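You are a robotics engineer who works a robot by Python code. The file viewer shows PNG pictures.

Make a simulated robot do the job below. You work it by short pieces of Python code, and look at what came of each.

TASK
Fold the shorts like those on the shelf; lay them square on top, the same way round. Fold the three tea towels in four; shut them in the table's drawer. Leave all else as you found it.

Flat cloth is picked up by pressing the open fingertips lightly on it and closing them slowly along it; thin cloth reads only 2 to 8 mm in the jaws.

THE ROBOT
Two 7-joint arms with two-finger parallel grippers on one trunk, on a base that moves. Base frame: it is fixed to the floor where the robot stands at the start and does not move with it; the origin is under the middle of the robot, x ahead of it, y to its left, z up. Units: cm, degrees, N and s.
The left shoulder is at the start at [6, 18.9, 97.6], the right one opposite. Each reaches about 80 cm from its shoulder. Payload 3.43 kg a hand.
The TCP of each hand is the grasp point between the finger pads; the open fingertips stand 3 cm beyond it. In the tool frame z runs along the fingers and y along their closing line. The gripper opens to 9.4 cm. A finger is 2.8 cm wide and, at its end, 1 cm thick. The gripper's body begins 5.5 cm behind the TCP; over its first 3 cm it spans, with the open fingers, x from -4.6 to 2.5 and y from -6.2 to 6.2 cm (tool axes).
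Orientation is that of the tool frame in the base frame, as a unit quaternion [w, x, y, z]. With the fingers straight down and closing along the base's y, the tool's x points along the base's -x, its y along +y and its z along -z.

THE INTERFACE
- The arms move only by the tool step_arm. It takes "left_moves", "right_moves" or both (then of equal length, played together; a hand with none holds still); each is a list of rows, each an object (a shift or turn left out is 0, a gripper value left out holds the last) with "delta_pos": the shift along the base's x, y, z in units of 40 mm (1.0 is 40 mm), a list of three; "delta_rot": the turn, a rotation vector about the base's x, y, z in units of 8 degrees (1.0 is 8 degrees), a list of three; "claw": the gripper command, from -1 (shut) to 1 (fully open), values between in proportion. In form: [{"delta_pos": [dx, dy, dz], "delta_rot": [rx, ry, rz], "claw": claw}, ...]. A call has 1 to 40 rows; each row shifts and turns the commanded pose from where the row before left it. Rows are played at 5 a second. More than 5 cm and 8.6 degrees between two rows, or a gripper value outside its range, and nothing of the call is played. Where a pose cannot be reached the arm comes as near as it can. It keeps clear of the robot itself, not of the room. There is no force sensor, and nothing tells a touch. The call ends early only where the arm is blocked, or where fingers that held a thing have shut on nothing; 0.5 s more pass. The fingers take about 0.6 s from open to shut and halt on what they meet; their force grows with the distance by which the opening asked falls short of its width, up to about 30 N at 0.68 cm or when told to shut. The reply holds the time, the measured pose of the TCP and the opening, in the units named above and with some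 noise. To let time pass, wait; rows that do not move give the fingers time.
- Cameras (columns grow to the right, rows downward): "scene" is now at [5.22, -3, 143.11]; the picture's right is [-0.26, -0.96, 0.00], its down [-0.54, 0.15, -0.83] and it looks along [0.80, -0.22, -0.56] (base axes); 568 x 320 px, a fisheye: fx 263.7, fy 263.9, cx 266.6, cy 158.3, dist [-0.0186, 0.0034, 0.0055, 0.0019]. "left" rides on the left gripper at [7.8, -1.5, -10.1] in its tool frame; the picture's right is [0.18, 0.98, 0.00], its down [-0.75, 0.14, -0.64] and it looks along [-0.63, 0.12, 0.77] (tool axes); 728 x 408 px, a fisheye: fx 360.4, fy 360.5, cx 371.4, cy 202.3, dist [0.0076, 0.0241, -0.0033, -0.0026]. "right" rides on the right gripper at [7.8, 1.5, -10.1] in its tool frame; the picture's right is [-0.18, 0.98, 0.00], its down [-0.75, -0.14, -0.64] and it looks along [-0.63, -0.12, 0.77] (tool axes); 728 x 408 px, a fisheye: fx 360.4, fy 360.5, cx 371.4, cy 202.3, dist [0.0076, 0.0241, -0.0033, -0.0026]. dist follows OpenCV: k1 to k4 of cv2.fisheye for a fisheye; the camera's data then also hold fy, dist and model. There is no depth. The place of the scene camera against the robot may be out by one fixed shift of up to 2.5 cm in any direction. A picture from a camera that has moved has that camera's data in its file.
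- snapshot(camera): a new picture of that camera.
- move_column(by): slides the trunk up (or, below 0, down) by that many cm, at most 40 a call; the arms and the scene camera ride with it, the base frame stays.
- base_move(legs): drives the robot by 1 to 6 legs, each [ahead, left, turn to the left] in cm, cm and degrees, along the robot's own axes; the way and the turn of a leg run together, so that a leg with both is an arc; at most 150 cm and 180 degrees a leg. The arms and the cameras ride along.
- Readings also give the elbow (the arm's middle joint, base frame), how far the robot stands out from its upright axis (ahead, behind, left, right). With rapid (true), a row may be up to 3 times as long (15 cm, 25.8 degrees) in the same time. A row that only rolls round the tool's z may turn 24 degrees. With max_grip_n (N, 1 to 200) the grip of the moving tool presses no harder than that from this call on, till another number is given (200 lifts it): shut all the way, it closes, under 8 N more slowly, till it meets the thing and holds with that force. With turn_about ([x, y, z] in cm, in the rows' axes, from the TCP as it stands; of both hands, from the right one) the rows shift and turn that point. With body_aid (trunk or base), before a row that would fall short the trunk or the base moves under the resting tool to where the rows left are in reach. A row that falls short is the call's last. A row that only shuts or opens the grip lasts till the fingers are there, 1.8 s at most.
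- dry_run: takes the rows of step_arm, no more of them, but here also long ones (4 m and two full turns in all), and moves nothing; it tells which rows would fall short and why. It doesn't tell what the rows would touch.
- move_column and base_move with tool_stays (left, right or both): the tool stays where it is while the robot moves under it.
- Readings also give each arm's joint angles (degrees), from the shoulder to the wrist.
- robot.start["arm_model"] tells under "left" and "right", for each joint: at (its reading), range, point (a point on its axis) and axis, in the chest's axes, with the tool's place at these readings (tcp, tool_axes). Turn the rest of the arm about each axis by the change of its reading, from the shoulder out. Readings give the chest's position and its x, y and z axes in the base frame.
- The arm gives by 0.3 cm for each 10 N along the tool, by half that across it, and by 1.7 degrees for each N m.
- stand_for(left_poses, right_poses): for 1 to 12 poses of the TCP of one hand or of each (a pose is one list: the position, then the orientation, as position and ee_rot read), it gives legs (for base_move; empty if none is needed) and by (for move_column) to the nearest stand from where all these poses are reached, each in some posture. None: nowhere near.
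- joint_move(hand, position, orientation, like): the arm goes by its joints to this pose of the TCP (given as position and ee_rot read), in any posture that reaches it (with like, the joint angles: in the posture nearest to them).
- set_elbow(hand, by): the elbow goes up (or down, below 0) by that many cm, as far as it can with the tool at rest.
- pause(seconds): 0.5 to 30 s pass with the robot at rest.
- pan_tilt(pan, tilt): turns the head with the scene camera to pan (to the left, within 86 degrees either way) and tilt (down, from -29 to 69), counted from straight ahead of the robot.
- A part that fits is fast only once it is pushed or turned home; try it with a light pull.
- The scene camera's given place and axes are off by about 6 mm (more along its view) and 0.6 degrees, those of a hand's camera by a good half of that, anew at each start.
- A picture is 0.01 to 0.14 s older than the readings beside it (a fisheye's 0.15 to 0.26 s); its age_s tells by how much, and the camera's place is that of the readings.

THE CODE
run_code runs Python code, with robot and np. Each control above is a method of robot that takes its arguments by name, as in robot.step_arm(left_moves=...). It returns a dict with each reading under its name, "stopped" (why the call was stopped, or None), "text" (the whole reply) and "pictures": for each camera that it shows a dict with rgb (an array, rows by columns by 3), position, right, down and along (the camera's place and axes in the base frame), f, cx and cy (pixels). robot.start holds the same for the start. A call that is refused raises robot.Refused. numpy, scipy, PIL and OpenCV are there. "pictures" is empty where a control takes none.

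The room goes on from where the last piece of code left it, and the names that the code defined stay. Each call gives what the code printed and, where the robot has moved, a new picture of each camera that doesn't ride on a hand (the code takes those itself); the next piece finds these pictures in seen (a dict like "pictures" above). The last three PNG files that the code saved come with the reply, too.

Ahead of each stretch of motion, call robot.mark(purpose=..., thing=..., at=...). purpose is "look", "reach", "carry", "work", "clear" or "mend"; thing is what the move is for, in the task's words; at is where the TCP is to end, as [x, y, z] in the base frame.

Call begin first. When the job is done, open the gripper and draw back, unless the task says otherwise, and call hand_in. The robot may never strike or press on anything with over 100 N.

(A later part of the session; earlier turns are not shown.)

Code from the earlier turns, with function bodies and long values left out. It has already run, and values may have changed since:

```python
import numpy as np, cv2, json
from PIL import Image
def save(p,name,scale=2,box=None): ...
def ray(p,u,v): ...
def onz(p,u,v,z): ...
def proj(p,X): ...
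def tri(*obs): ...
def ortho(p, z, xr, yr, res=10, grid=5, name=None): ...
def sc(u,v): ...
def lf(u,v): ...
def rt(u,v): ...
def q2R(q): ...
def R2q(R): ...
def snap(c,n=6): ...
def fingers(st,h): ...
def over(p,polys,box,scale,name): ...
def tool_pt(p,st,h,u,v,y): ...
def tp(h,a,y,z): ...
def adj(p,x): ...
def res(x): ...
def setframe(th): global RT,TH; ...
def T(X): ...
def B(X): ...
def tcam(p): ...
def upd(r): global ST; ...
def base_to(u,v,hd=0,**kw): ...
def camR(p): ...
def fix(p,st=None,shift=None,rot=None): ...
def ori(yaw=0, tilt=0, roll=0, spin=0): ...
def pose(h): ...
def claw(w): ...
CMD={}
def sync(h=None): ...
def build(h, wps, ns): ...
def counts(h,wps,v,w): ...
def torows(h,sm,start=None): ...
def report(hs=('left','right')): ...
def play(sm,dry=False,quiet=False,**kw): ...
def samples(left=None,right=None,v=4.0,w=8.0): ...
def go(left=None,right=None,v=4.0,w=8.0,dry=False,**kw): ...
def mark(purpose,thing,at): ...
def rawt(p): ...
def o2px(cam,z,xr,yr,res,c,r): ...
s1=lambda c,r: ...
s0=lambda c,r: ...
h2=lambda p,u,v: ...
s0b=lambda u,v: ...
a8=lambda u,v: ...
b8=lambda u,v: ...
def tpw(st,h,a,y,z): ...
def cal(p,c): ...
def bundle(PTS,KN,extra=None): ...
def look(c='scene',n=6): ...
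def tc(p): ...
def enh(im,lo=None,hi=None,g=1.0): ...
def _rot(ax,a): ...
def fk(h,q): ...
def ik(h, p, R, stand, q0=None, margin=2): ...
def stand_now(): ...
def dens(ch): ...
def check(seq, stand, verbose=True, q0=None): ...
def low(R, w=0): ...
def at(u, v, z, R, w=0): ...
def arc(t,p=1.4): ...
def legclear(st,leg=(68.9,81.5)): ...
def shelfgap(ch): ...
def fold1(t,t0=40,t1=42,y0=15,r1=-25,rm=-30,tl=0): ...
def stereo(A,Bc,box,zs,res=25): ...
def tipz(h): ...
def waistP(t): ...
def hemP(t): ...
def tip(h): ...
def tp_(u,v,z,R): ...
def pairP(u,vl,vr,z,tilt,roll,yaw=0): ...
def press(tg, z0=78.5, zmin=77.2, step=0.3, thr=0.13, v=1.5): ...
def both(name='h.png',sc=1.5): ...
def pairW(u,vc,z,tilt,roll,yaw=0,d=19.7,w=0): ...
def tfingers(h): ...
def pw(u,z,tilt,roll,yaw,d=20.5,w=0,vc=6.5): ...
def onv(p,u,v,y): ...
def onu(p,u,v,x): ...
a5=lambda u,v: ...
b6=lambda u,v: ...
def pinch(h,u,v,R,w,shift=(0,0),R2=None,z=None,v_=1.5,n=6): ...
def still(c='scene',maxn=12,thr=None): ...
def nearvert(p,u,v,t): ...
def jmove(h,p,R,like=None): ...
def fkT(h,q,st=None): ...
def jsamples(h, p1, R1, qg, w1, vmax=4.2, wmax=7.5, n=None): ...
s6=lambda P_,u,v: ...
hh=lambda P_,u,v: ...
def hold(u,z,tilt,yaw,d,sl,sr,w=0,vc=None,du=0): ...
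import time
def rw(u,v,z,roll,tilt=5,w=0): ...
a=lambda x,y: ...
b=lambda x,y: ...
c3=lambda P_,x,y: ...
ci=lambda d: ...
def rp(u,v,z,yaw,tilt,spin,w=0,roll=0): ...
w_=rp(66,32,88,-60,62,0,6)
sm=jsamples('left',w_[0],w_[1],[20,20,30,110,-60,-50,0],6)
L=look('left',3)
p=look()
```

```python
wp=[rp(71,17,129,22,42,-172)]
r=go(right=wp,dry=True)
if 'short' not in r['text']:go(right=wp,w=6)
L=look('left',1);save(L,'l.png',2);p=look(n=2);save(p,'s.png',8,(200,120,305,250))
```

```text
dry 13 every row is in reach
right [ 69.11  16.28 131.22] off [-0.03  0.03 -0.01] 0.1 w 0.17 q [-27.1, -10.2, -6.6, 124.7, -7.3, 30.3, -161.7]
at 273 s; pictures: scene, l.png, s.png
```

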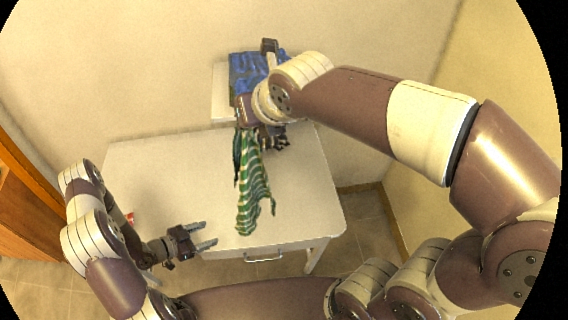

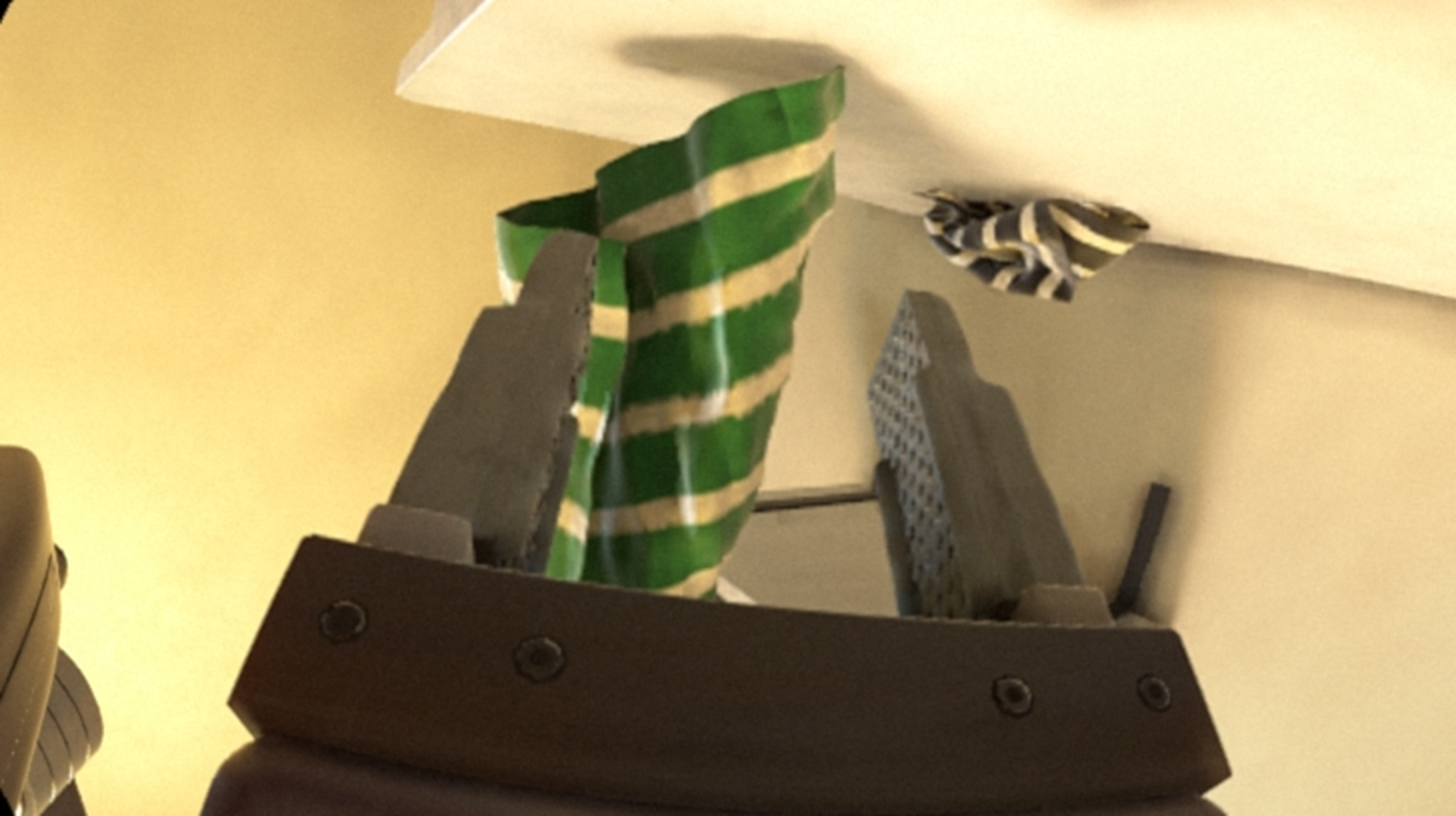

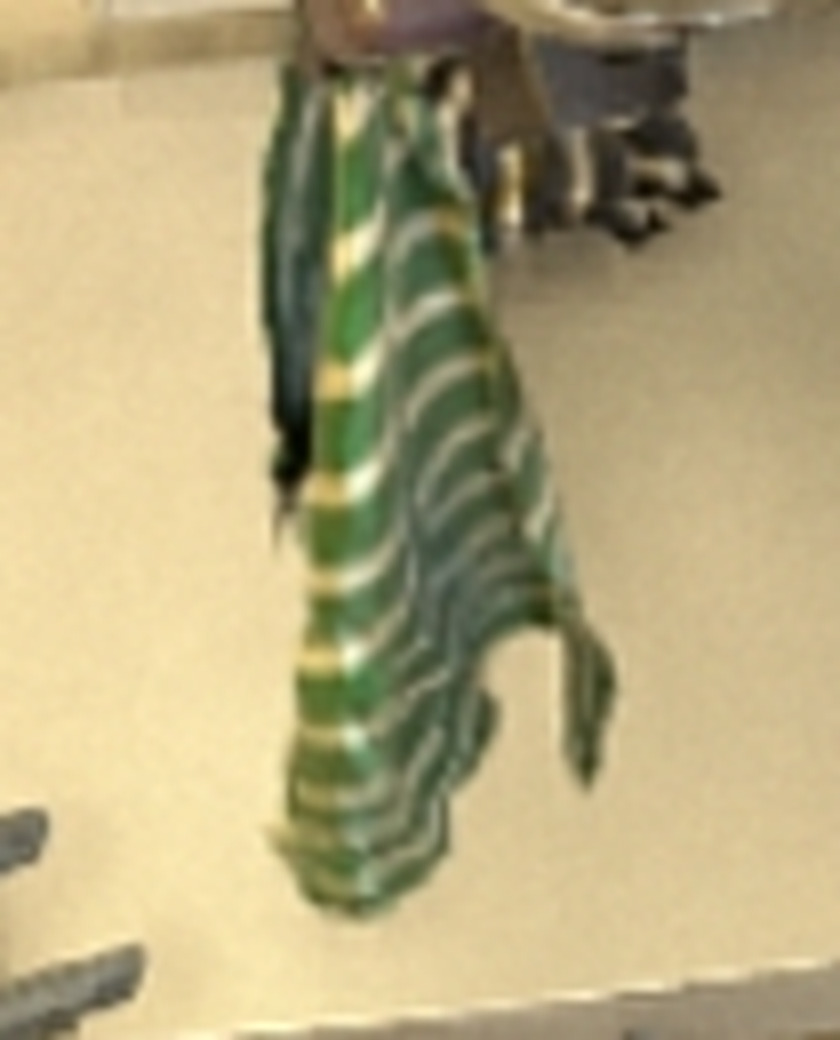

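```python
ims=[]
for i in range(4):
    L=look('left',1);ims.append(L['rgb'][20:300,230:440]);time.sleep(.3)
Image.fromarray(np.hstack(ims)).resize((1680,560)).save('m.png')
L=look('left',2);save(L,'l.png',6,(230,60,380,220));p=look(n=3);save(p,'s.png',14,(220,190,285,245))
```

```text
at 280 s; pictures: m.png, l.png, s.png
```

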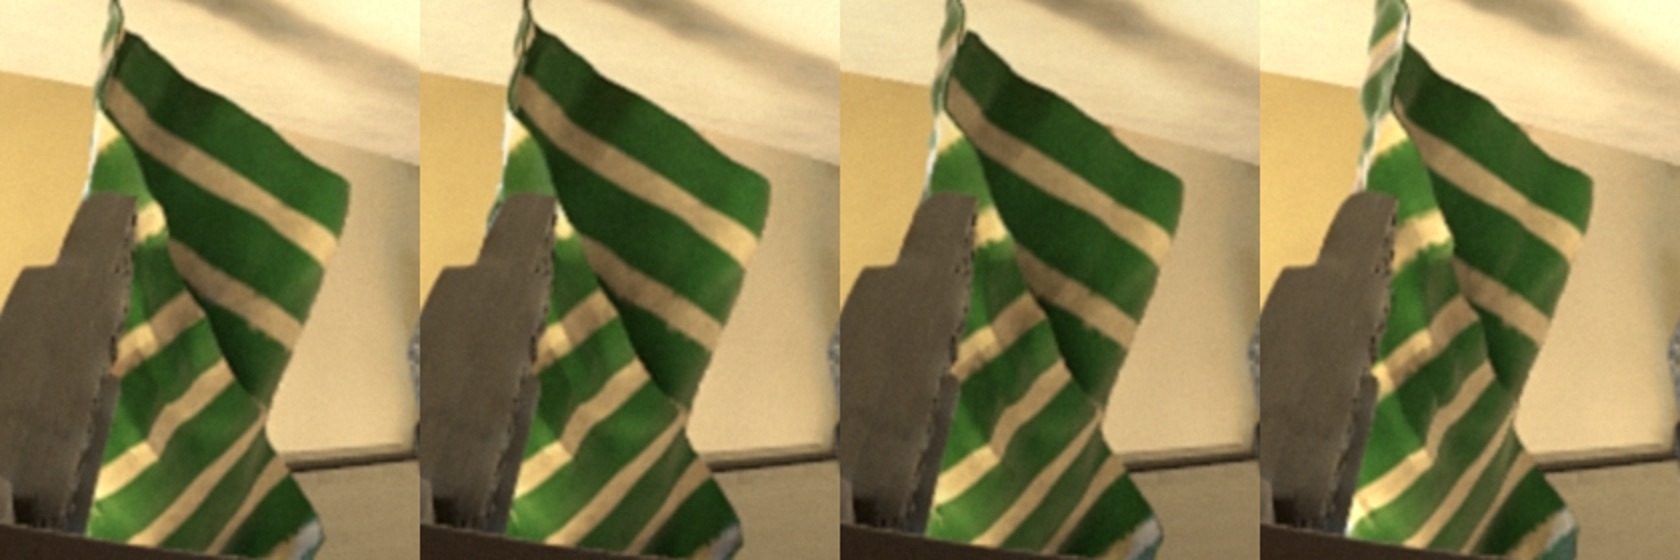

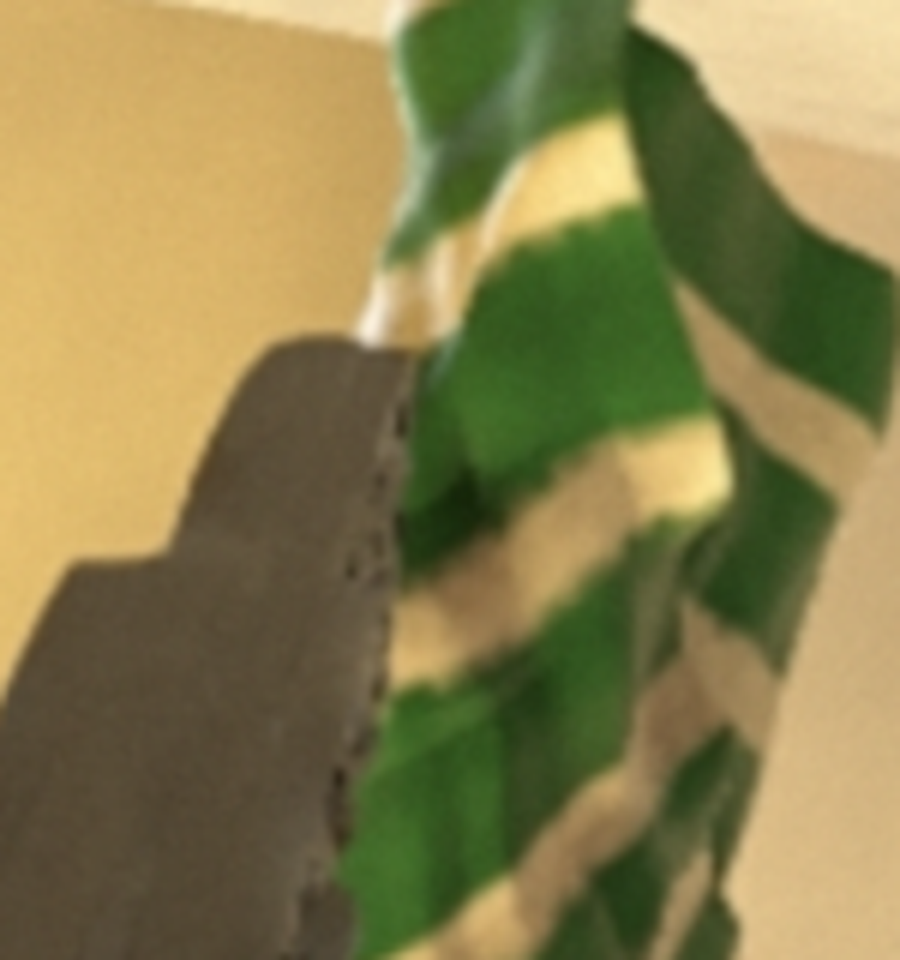

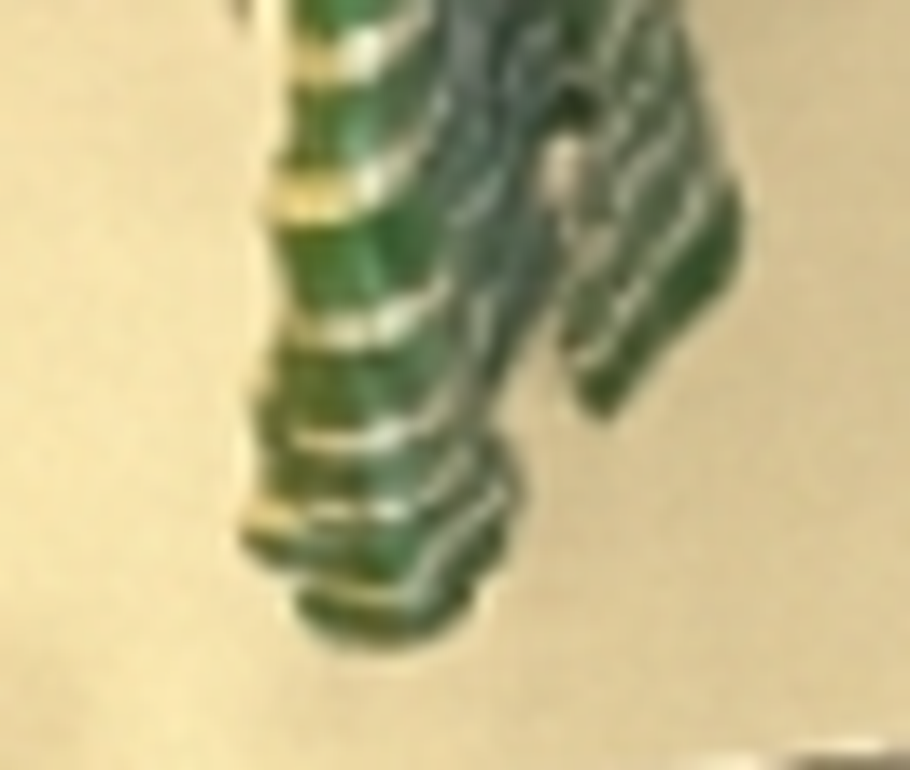

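```python
def film(n=6,dt=.35,box=(200,0,500,320),sb=(205,125,305,250)):
    a=[];b=[];F=[]
    for i in range(n):
        L=look('left',1);p=look('scene',1);F.append((L,p))
        a.append(cv2.resize(L['rgb'][box[1]:box[3],box[0]:box[2]],(280,300),interpolation=cv2.INTER_AREA));b.append(cv2.resize(p['rgb'][sb[1]:sb[3],sb[0]:sb[2]],(280,350),interpolation=cv2.INTER_CUBIC));time.sleep(dt)
    Image.fromarray(np.vstack([np.hstack(a),np.hstack(b)])).save('m.png');return F
F=film()
```

```text
at 280 s; pictures: m.png
```

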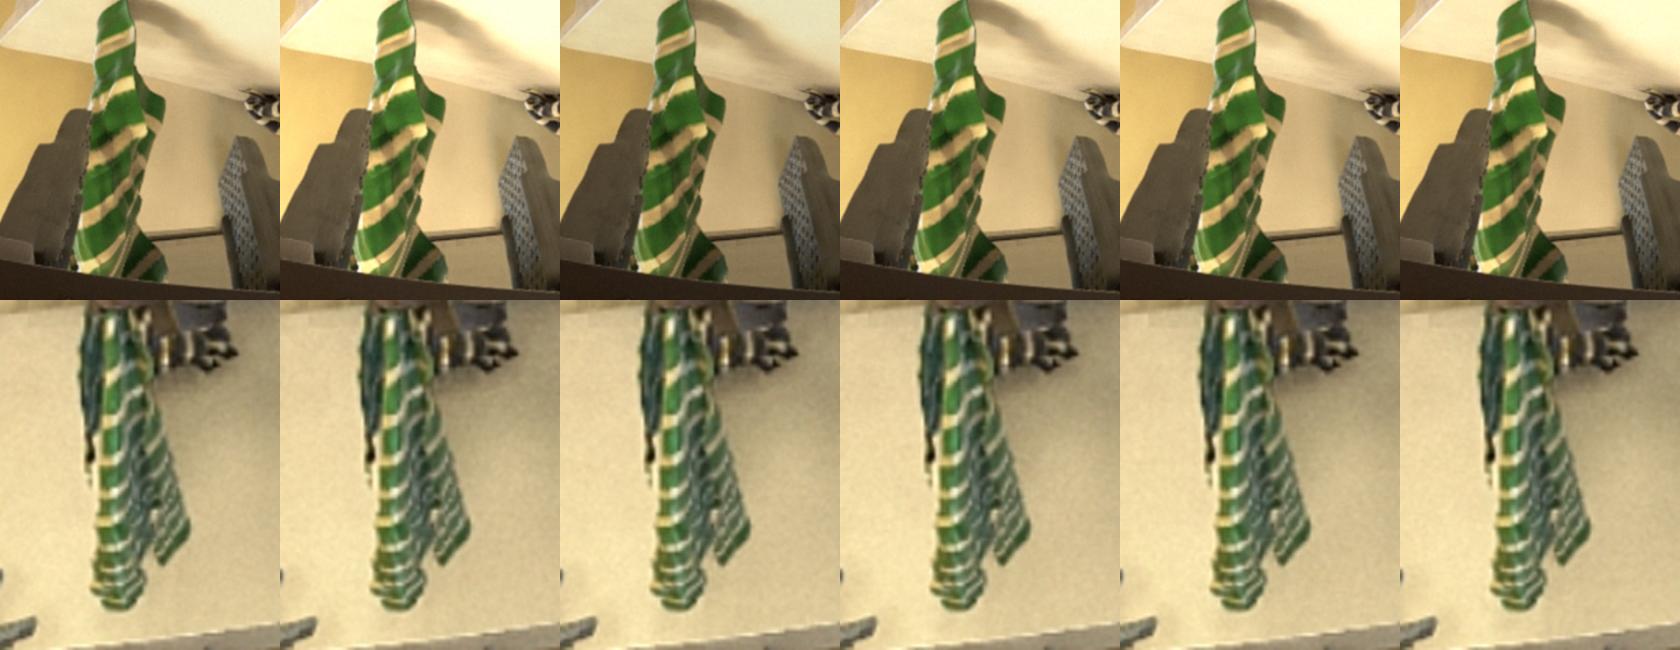

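```python
L=look('left');p=look();R=look('right')
save(L,'l.png',3.5,(220,0,460,310));save(p,'s.png',10,(215,120,295,245));save(R,'r.png',1.5)
```

```text
at 280 s; pictures: l.png, s.png, r.png
```

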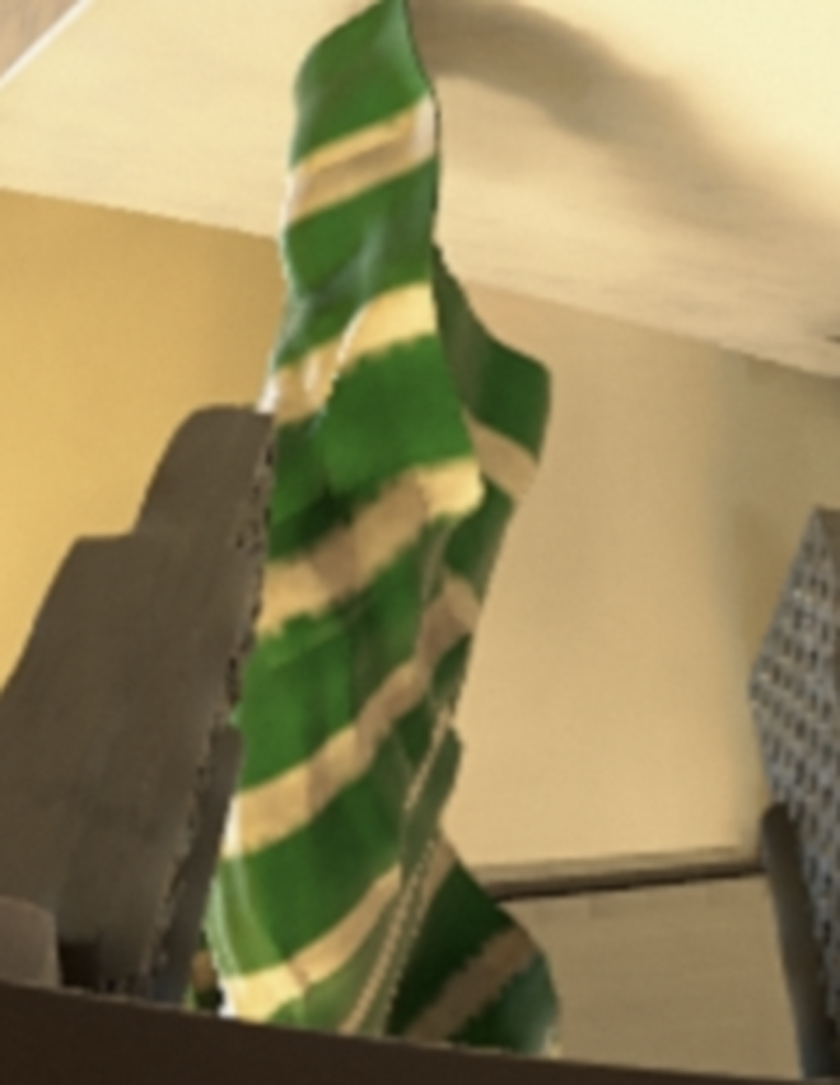

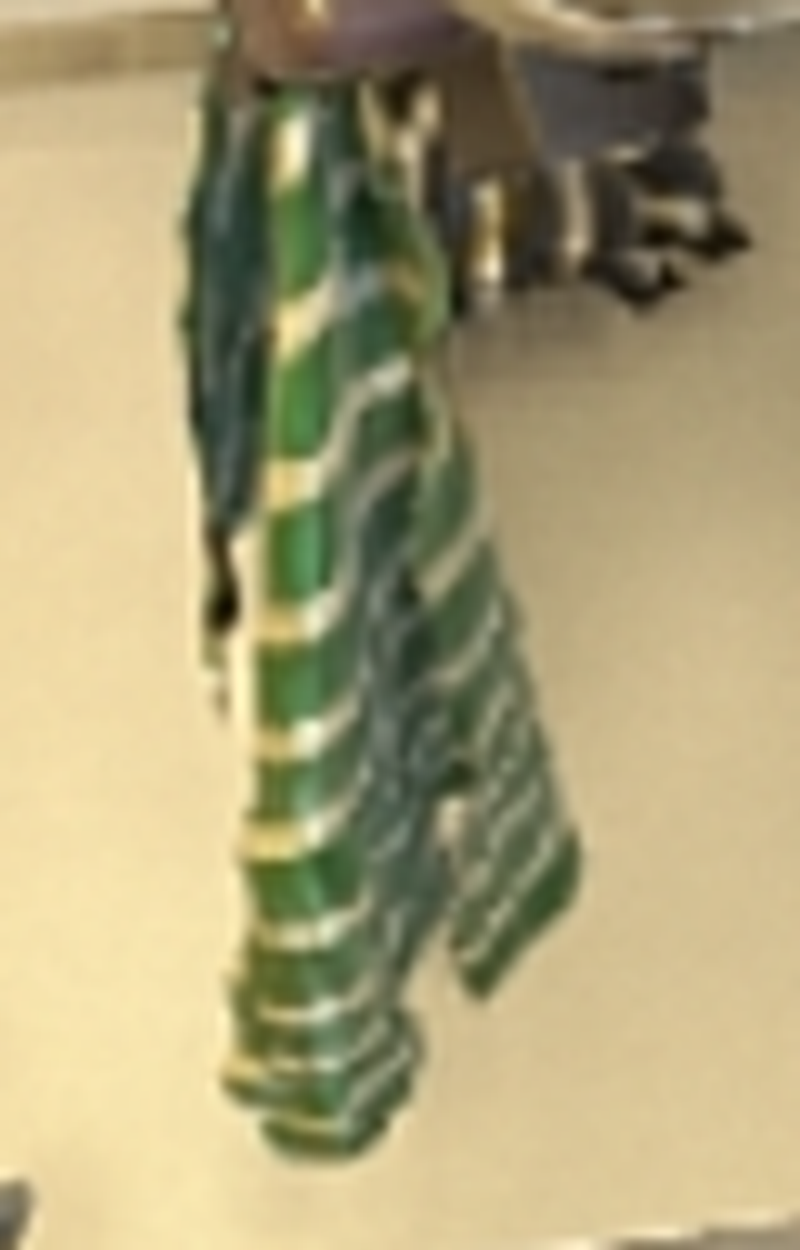

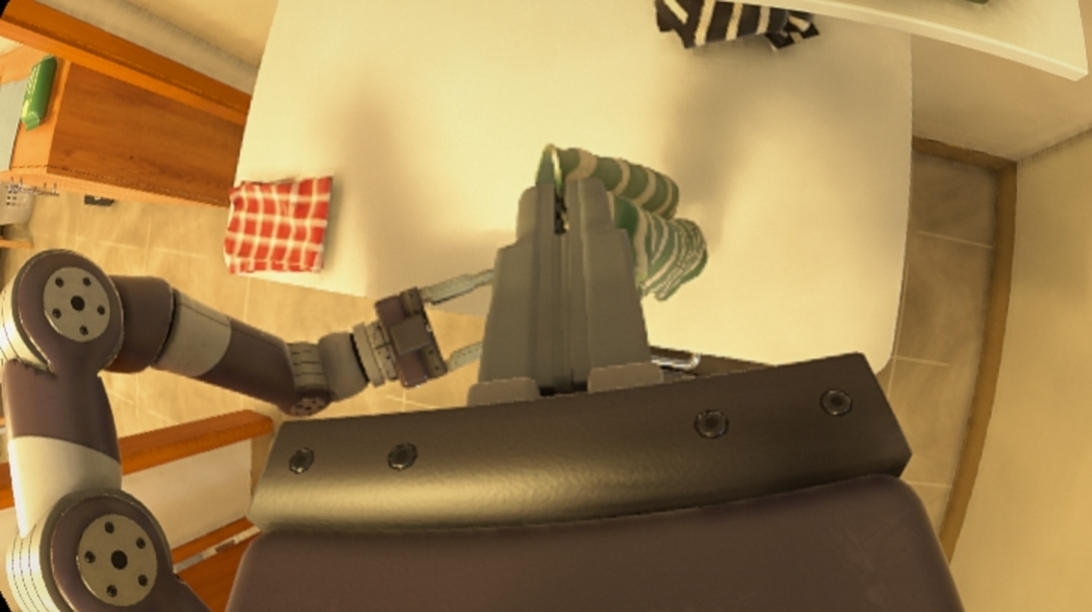

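```python
save(R,'r.png',8,(345,85,490,215))
l=lambda x,y:(L,220+x/3.5-.36,y/3.5-.36);s=lambda x,y:(p,215+x/10-.45,120+y/10-.45)
for nl,pl in dict(low=l(405,-10),flap=l(550,372),kink=l(482,490),c3=l(458,738),c4=l(555,990)).items():
    for ns,ps in dict(bot=s(320,1160),left=s(222,1080),rc=s(485,1000),rb=s(580,870),sc=s(220,715)).items():
        X,e=tri(pl,ps)
        if e[0]<.9:print(nl,ns,X,e,((proj(R,X)-[345,85])*8).round())
```

```text
low bot [68.1  20.91 77.73] [0.33, 0.33] [517. 977.]
at 280 s; pictures: r.png
```

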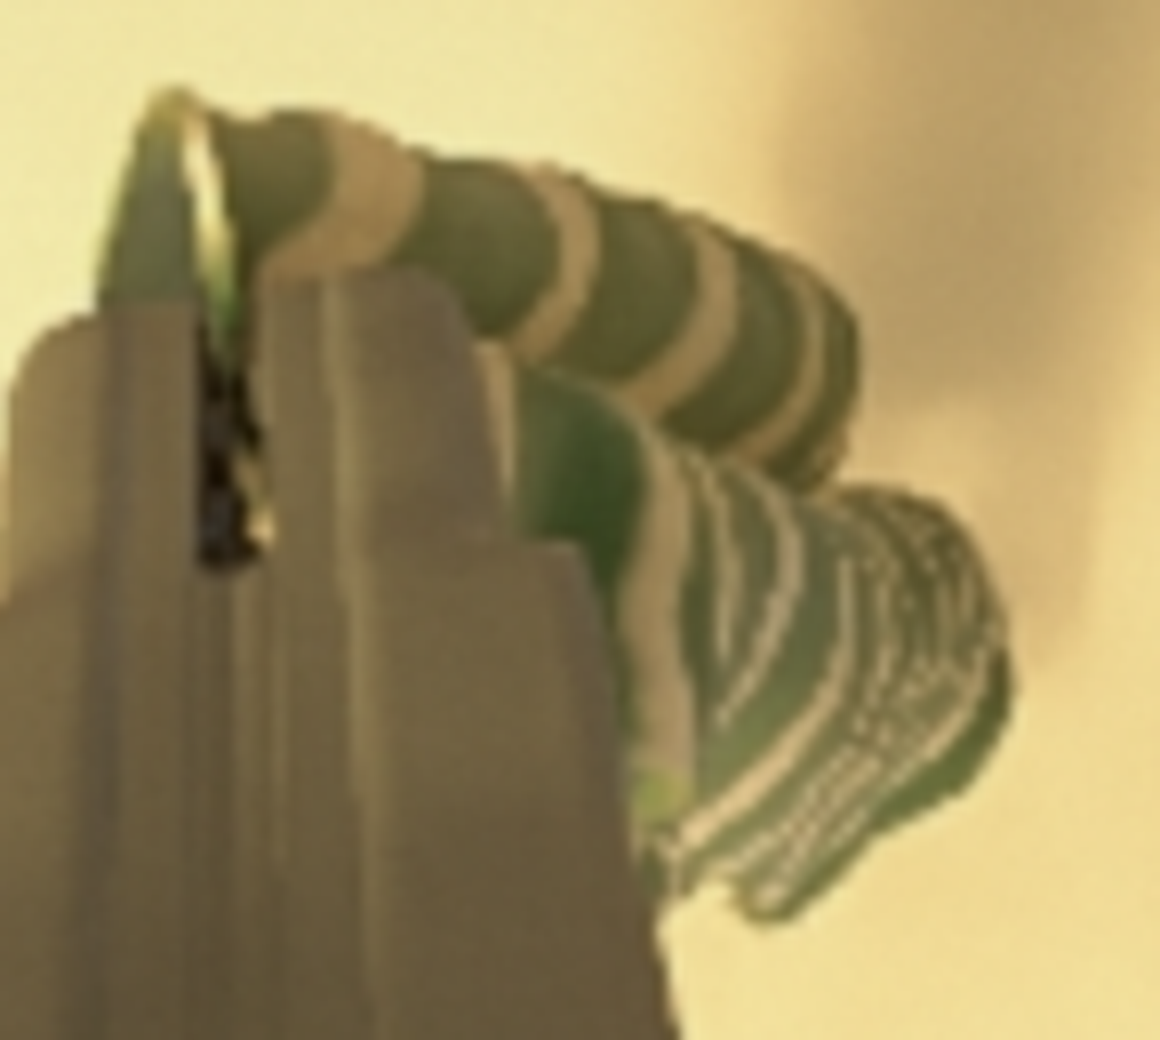

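```python
r_=lambda x,y:(R,345+x/8-.44,85+y/8-.44)
for n,(a_,b_) in dict(corner=(s(485,1000),r_(765,922)),bend=(s(580,870),r_(1012,690))).items():
    X,e=tri(a_,b_);print(n,X,e,((proj(L,X)-[220,0])*3.5).round())
    for z in (82,84,86,88,90):
        Y=onz(*a_,z);print('  ',Y.round(1),((proj(L,Y)-[220,0])*3.5).round(),((proj(R,Y)-[345,85])*8).round())
print(L['position'],R['position'])
for u in (72,74,76,78):
    Y=onu(*l(550,372),u);print(Y.round(1),((proj(p,Y)-[215,120])*10).round(),((proj(R,Y)-[345,85])*8).round())
```

```text
corner [70.03 14.98 84.54] [0.34, 0.34] [296. 321.]
   [71.2 14.5 82. ] [346. 230.] [808. 876.]
   [70.2 14.6 84. ] [301. 301.] [796. 917.]
   [69.3 14.7 86. ] [255. 375.] [784. 961.]
   [68.3 14.8 88. ] [209. 452.] [ 770. 1007.]
   [67.4 14.9 90. ] [163. 531.] [ 756. 1057.]
bend [75.8  10.66 81.79] [0.09, 0.09] [428. 262.]
   [75.7 10.6 82. ] [422. 269.] [1016.  692.]
   [74.6 10.8 84. ] [383. 328.] [1007.  732.]
   [73.6 11.  86. ] [344. 391.] [997. 773.]
   [72.5 11.2 88. ] [303. 457.] [986. 818.]
   [71.5 11.3 90. ] [262. 524.] [974. 867.]
[57.45794231 43.69645769 86.64573215] [ 68.99533341  13.64975442 144.10568325]
[72.  23.1 85.2] [217. 962.] [400. 774.]
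[74.  20.2 85. ] [299. 902.] [552. 697.]
[76.  17.4 84.8] [376. 843.] [699. 620.]
[78.  14.6 84.6] [451. 786.] [845. 543.]
at 280 s; pictures: none, as the robot has not moved
```

```python
G=np.array([71.8,14.2,85.5])
for yaw,tl in ((-30,60),(-20,60),(-10,60),(-20,50),(-15,45)):
    R_=ori(yaw,tl);d=R_.apply([0,0,1])
    wp=[rp(61.5,26,90,(yaw-60)/2,tl,0,5),rp(*(G-8*d),yaw,tl,0,4),rp(*G,yaw,tl,0,4)]
    print(yaw,tl,(G-8*d).round(1));check({'left':wp},stand_now())
    r=go(left=wp,dry=True)
```

```text
-30 60 [65.8 17.7 89.5]
0 l e0.0 [10, 55, 43, 128, -45, -90, -36] 
1 l e0.0 [-41, 56, 34, 126, 9, -95, 6] 
2 l e0.0 [-38, 63, 27, 112, 7, -82, 3] 
dry 8 left hand would fall short: row 3, 4, 5, 6 (row 3: the arm would meet the robot's body; short by 2.2 cm and 4.0 degrees; another posture of the arm reaches the last pose; with body_aid the robot looks for a place from which the rows are in reach)
-20 60 [65.3 16.6 89.5]
0 l e0.0 [3, 56, 44, 128, -37, -98, -32] 
1 l e0.0 [-56, 55, 31, 124, 30, -86, 18] 
2 l e0.0 [-46, 63, 25, 112, 23, -78, 9] 
dry 8 left hand would fall short: row 3, 4, 5, 6 (row 3: the arm would meet the robot's body; short by 2.9 cm and 7.0 degrees; another posture of the arm reaches the last pose; with body_aid the robot looks for a place from which the rows are in reach)
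-10 60 [65.  15.4 89.5]
0 l e0.0 [-5, 57, 46, 128, -27, -106, -24] 
1 l e0.0 [-65, 55, 27, 121, 47, -75, 20] 
2 l e0.0 [-53, 64, 23, 109, 38, -72, 11] 
dry 10 left hand would fall short: row 3, 4, 5, 6, 7, 8 (row 3: the arm would meet the robot's body; short by 1.7 cm and 5.0 degrees; another posture of the arm reaches the last pose; with body_aid the robot looks for a place from which the rows are in reach)
-20 50 [66.  16.3 90.6]
0 l e0.0 [-5, 48, 41, 134, -27, -87, -23] 
1 l e0.0 [-51, 46, 27, 129, 24, -69, 12] 
2 l e0.0 [-44, 57, 23, 114, 20, -63, 6] 
dry 8 left hand would fall short: row 3 (row 3: the arm would meet the robot's body; short by 2.3 cm and 6.0 degrees; another posture of the arm reaches the last pose; with body_aid the robot looks for a place from which the rows are in reach)
-15 45 [66.3 15.7 91.2]
0 l e0.0 [-11, 44, 38, 137, -19, -82, -17] 
1 l e0.0 [-52, 43, 22, 129, 31, -57, 10] 
2 l e0.0 [-45, 56, 20, 114, 26, -54, 6] 
dry 10 left hand would fall short: row 4 (row 4: the arm would meet the robot's body; short by 2.0 cm and 6.0 degrees; another posture of the arm reaches the last pose; with body_aid the robot looks for a place from which the rows are in reach)
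at 280 s; pictures: scene
```

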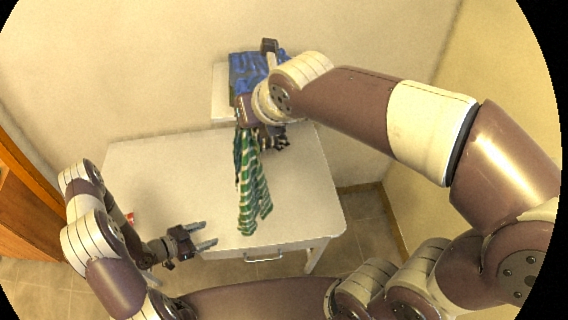

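```python
st=stand_now()
for du,dv in((-8,0),(-8,-4),(-6,-6)):
    s2=(st[0]+du,st[1]+dv,st[2],st[3])
    print(du,dv,ik('right',*CMD['right'],s2)[0].round(),ik('right',*CMD['right'],s2)[1])
    R_=ori(-15,58);d=R_.apply([0,0,1])
    check({'left':[rp(61,22,90,-35,58,0,5),rp(*(G-8*d),-15,58,0,4),rp(*G,-15,58,0,4)]},s2)
```

```text
-8 0 [ -21.    6.  -11.  114.   -2.   30. -170.] 0.5609506181712679
0 l e0.0 [-17, 52, 34, 126, -16, -88, -9] 
1 l e0.0 [-44, 53, 25, 118, 25, -72, 8] 
2 l e0.0 [-38, 64, 19, 103, 21, -63, 3] 
-8 -4 [ -27.    6.   -7.  108.   -6.   30. -163.] 0.0005964349021153199
0 l e0.0 [-4, 52, 35, 126, -26, -87, -16] 
1 l e0.0 [-37, 53, 28, 121, 18, -78, 8] 
2 l e0.0 [-32, 63, 22, 106, 15, -68, 3] 
-6 -6 [ -32.    5.   -7.  110.  -13.   31. -154.] 0.0010314080080097213
0 l e0.0 [3, 52, 37, 128, -32, -89, -22] 
1 l e0.0 [-35, 53, 30, 124, 17, -83, 9] 
2 l e0.0 [-30, 62, 24, 109, 13, -73, 4]
at 280 s; pictures: none, as the robot has not moved
```

```python
mark('reach','green tea towel, second corner',(63,16.5,91))
base_to(22,15.4,tool_stays='right');sync();report();print(tip('right'),tip('left'))
Rl=ori(-15,58);dl=Rl.apply([0,0,1])
wp=[rp(61,21,90.5,-35,58,0,5),rp(*(G-8*dl),-15,58,0,4.5)]
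r=go(left=wp+[rp(*G,-15,58,0,4.5)],dry=True)
if 'short' not in r['text']:go(left=wp,v=3)
L=look('left',3);p=look(n=3);R=look('right',3)
save(L,'l.png',2);save(p,'s.png',8,(195,110,295,235));save(R,'r.png',6,(330,85,500,235))
```

```text
base [22.  15.3  0. ] 0.0 None
left [56.7  30.05 89.45] off [0. 0. 0.] 0.0 w 5.98 q [30.0, 58.9, 27.7, 115.8, -78.7, -64.4, -25.2]
right [ 69.13  16.15 131.17] off [0. 0. 0.] 0.0 w 0.17 q [-27.0, 5.6, -6.2, 108.5, -7.2, 30.4, -161.7]
[ 70.98952284  16.89630848 128.9402858 ] [58.03687588 27.7581524  88.05364479]
dry 9 every row is in reach
left [62.86 16.53 91.34] off [ 0.07 -0.09  0.01] 0.3 w 4.41 q [-36.8, 51.4, 29.2, 120.2, 18.6, -77.6, 7.9]
at 284 s; pictures: scene, l.png, s.png, r.png
```

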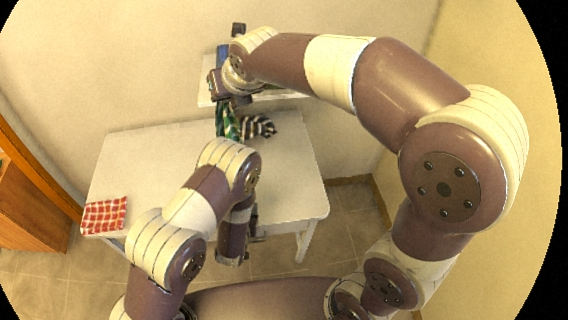

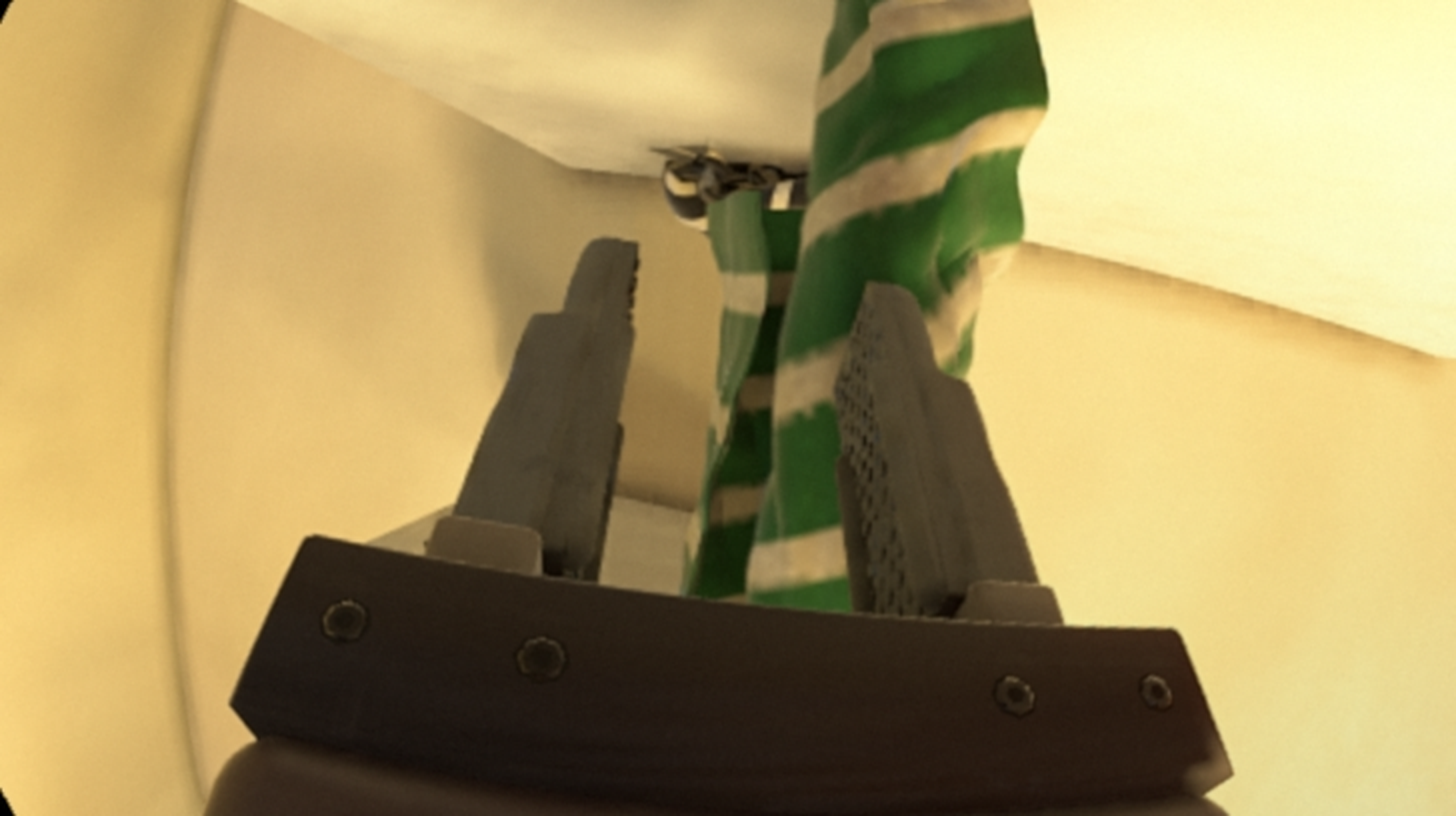

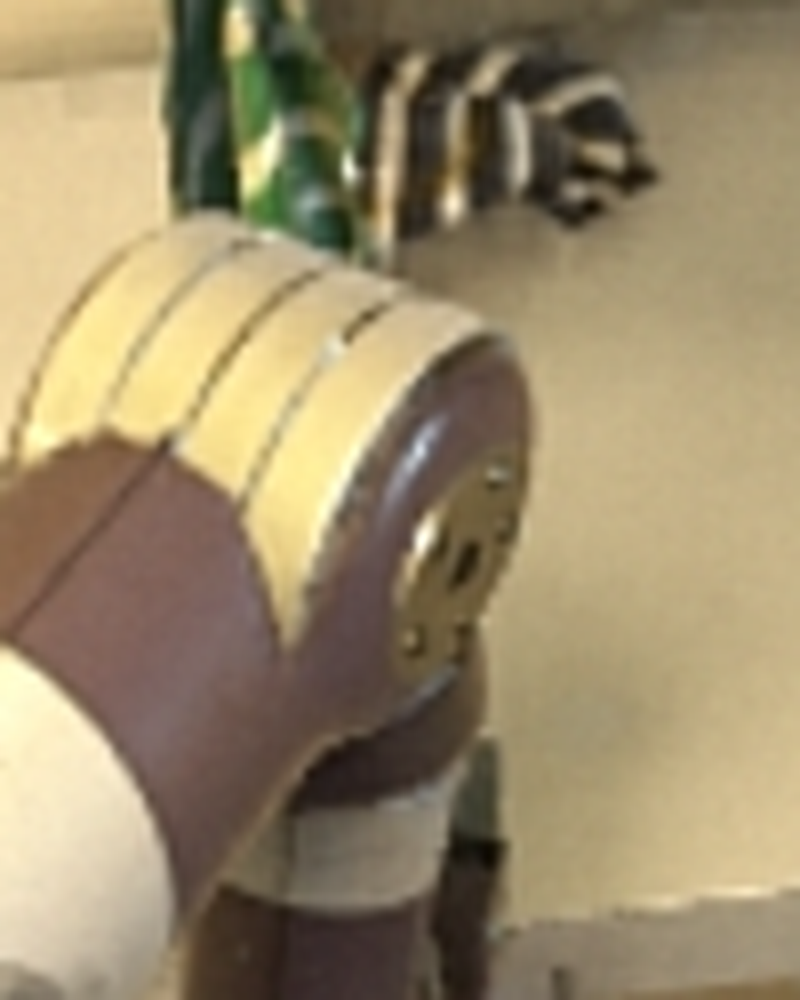

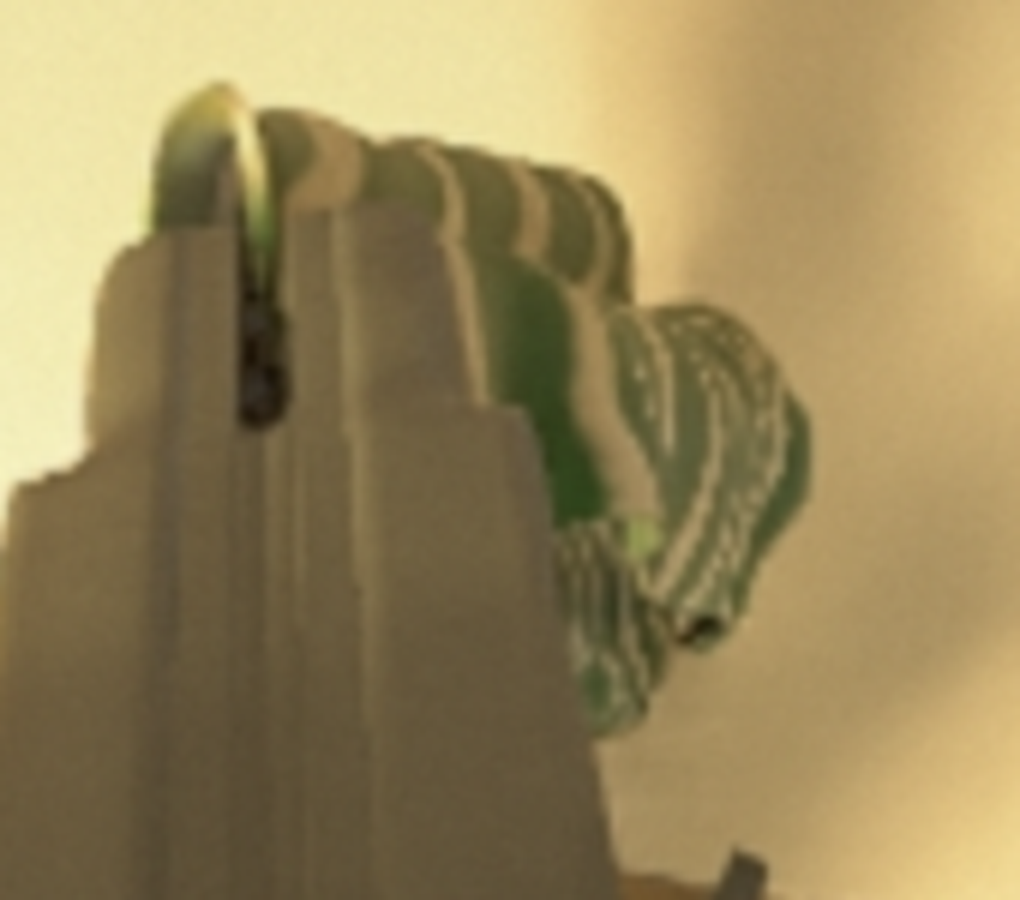

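```python
time.sleep(2)
still('left')
L=look('left',3);R=look('right',3)
save(L,'l.png',4,(280,0,560,310));save(R,'r.png',6,(330,85,500,265));print(tip('left'))
```

```text
0 
[65.31499622 15.86235852 89.75121633]
at 284 s; pictures: l.png, r.png
```

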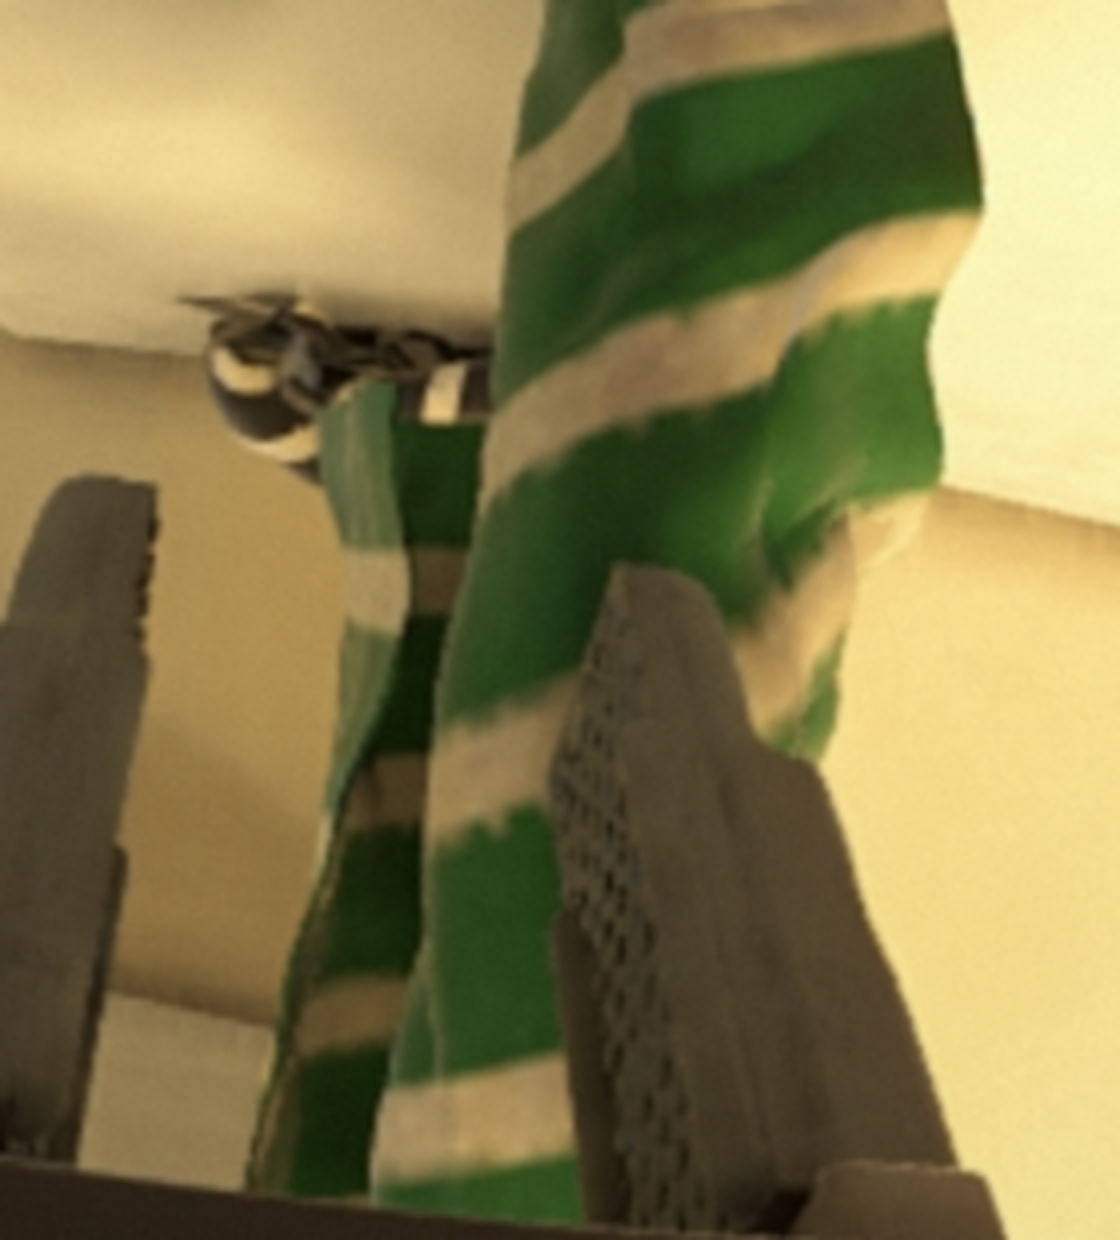

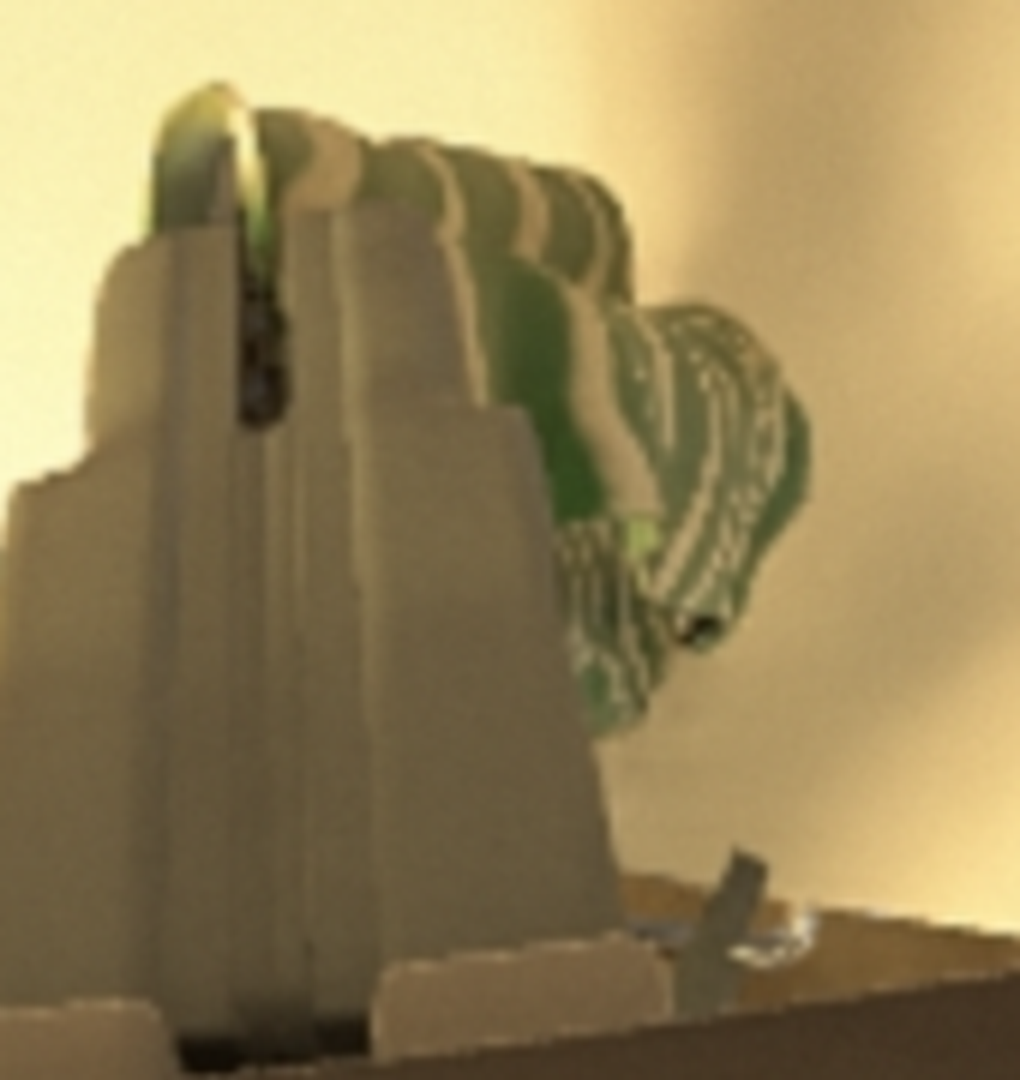

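```python
l=lambda x,y:(L,280+x/4-.375,y/4-.375);r_=lambda x,y:(R,330+x/6-.42,85+y/6-.42)
C,e=tri(l(392,380),r_(700,650));print('corner',C,e)
P,Rl_=pose('left')
for xx in(-1.4,0,1.4):
    f=P+Rl_.apply([xx,-2.7,3]);print(f.round(1),((proj(R,f)-[330,85])*6).round(),((proj(L,f)-[280,0])*4).round())
for pt in ((510,230),(485,450),(440,730),(420,950)):
    print(pt,[(onu(*l(*pt),u).round(1).tolist(),((proj(R,onu(*l(*pt),u))-[330,85])*6).round().tolist()) for u in(68,70)])
print(tri(l(320,420),r_(808,450)))
print(Rl_.inv().apply(C-P))
```

```text
corner [71.39 14.44 86.02] [0.12, 0.12]
[65.3 13.1 91. ] [712. 891.] [ 92. 715.]
[64.6 13.3 89.8] [700. 915.] [102. 604.]
[63.9 13.4 88.6] [689. 938.] [114. 482.]
(510, 230) [([68.0, 16.3, 84.5], [610.0, 762.0]), ([70.0, 16.1, 84.0], [628.0, 691.0])]
(485, 450) [([68.0, 16.4, 87.3], [601.0, 763.0]), ([70.0, 16.2, 87.0], [620.0, 688.0])]
(440, 730) [([68.0, 16.4, 90.7], [594.0, 764.0]), ([70.0, 16.2, 90.8], [613.0, 685.0])]
(420, 950) [([68.0, 16.7, 93.3], [575.0, 764.0]), ([70.0, 16.5, 93.8], [594.0, 680.0])]
(array([77.1 , 12.23, 86.  ]), [0.11, 0.11])
[-0.13858405  0.20907855 10.26552342]
at 284 s; pictures: none, as the robot has not moved
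```

```python
G2=np.array([73.6,13.6,86.4]);Rl=ori(-8,60);dl=Rl.apply([0,0,1])
wp=[rp(66.2,13.9,89.9,-10,59,0,2.8),rp(70.3,13.8,88.0,-8,60,0,2.8)]
r=go(left=wp+[rp(*G2,-8,60,0,2.8)],dry=True)
if 'short' not in r['text']:go(left=wp,v=1.3)
time.sleep(1)
L=look('left',3);R=look('right',3)
save(L,'l.png',4,(260,0,540,310));save(R,'r.png',6,(330,85,500,265));print(tip('left'))
```

```text
dry 4 every row is in reach
left [67.82 14.09 89.52] off [ 0.1  -0.07  0.02] 0.4 w 2.8 q [-38.8, 57.5, 24.0, 108.5, 28.0, -68.4, 5.4]
[70.38562404 13.72277682 88.00515778]
at 287 s; pictures: scene, l.png, r.png
```

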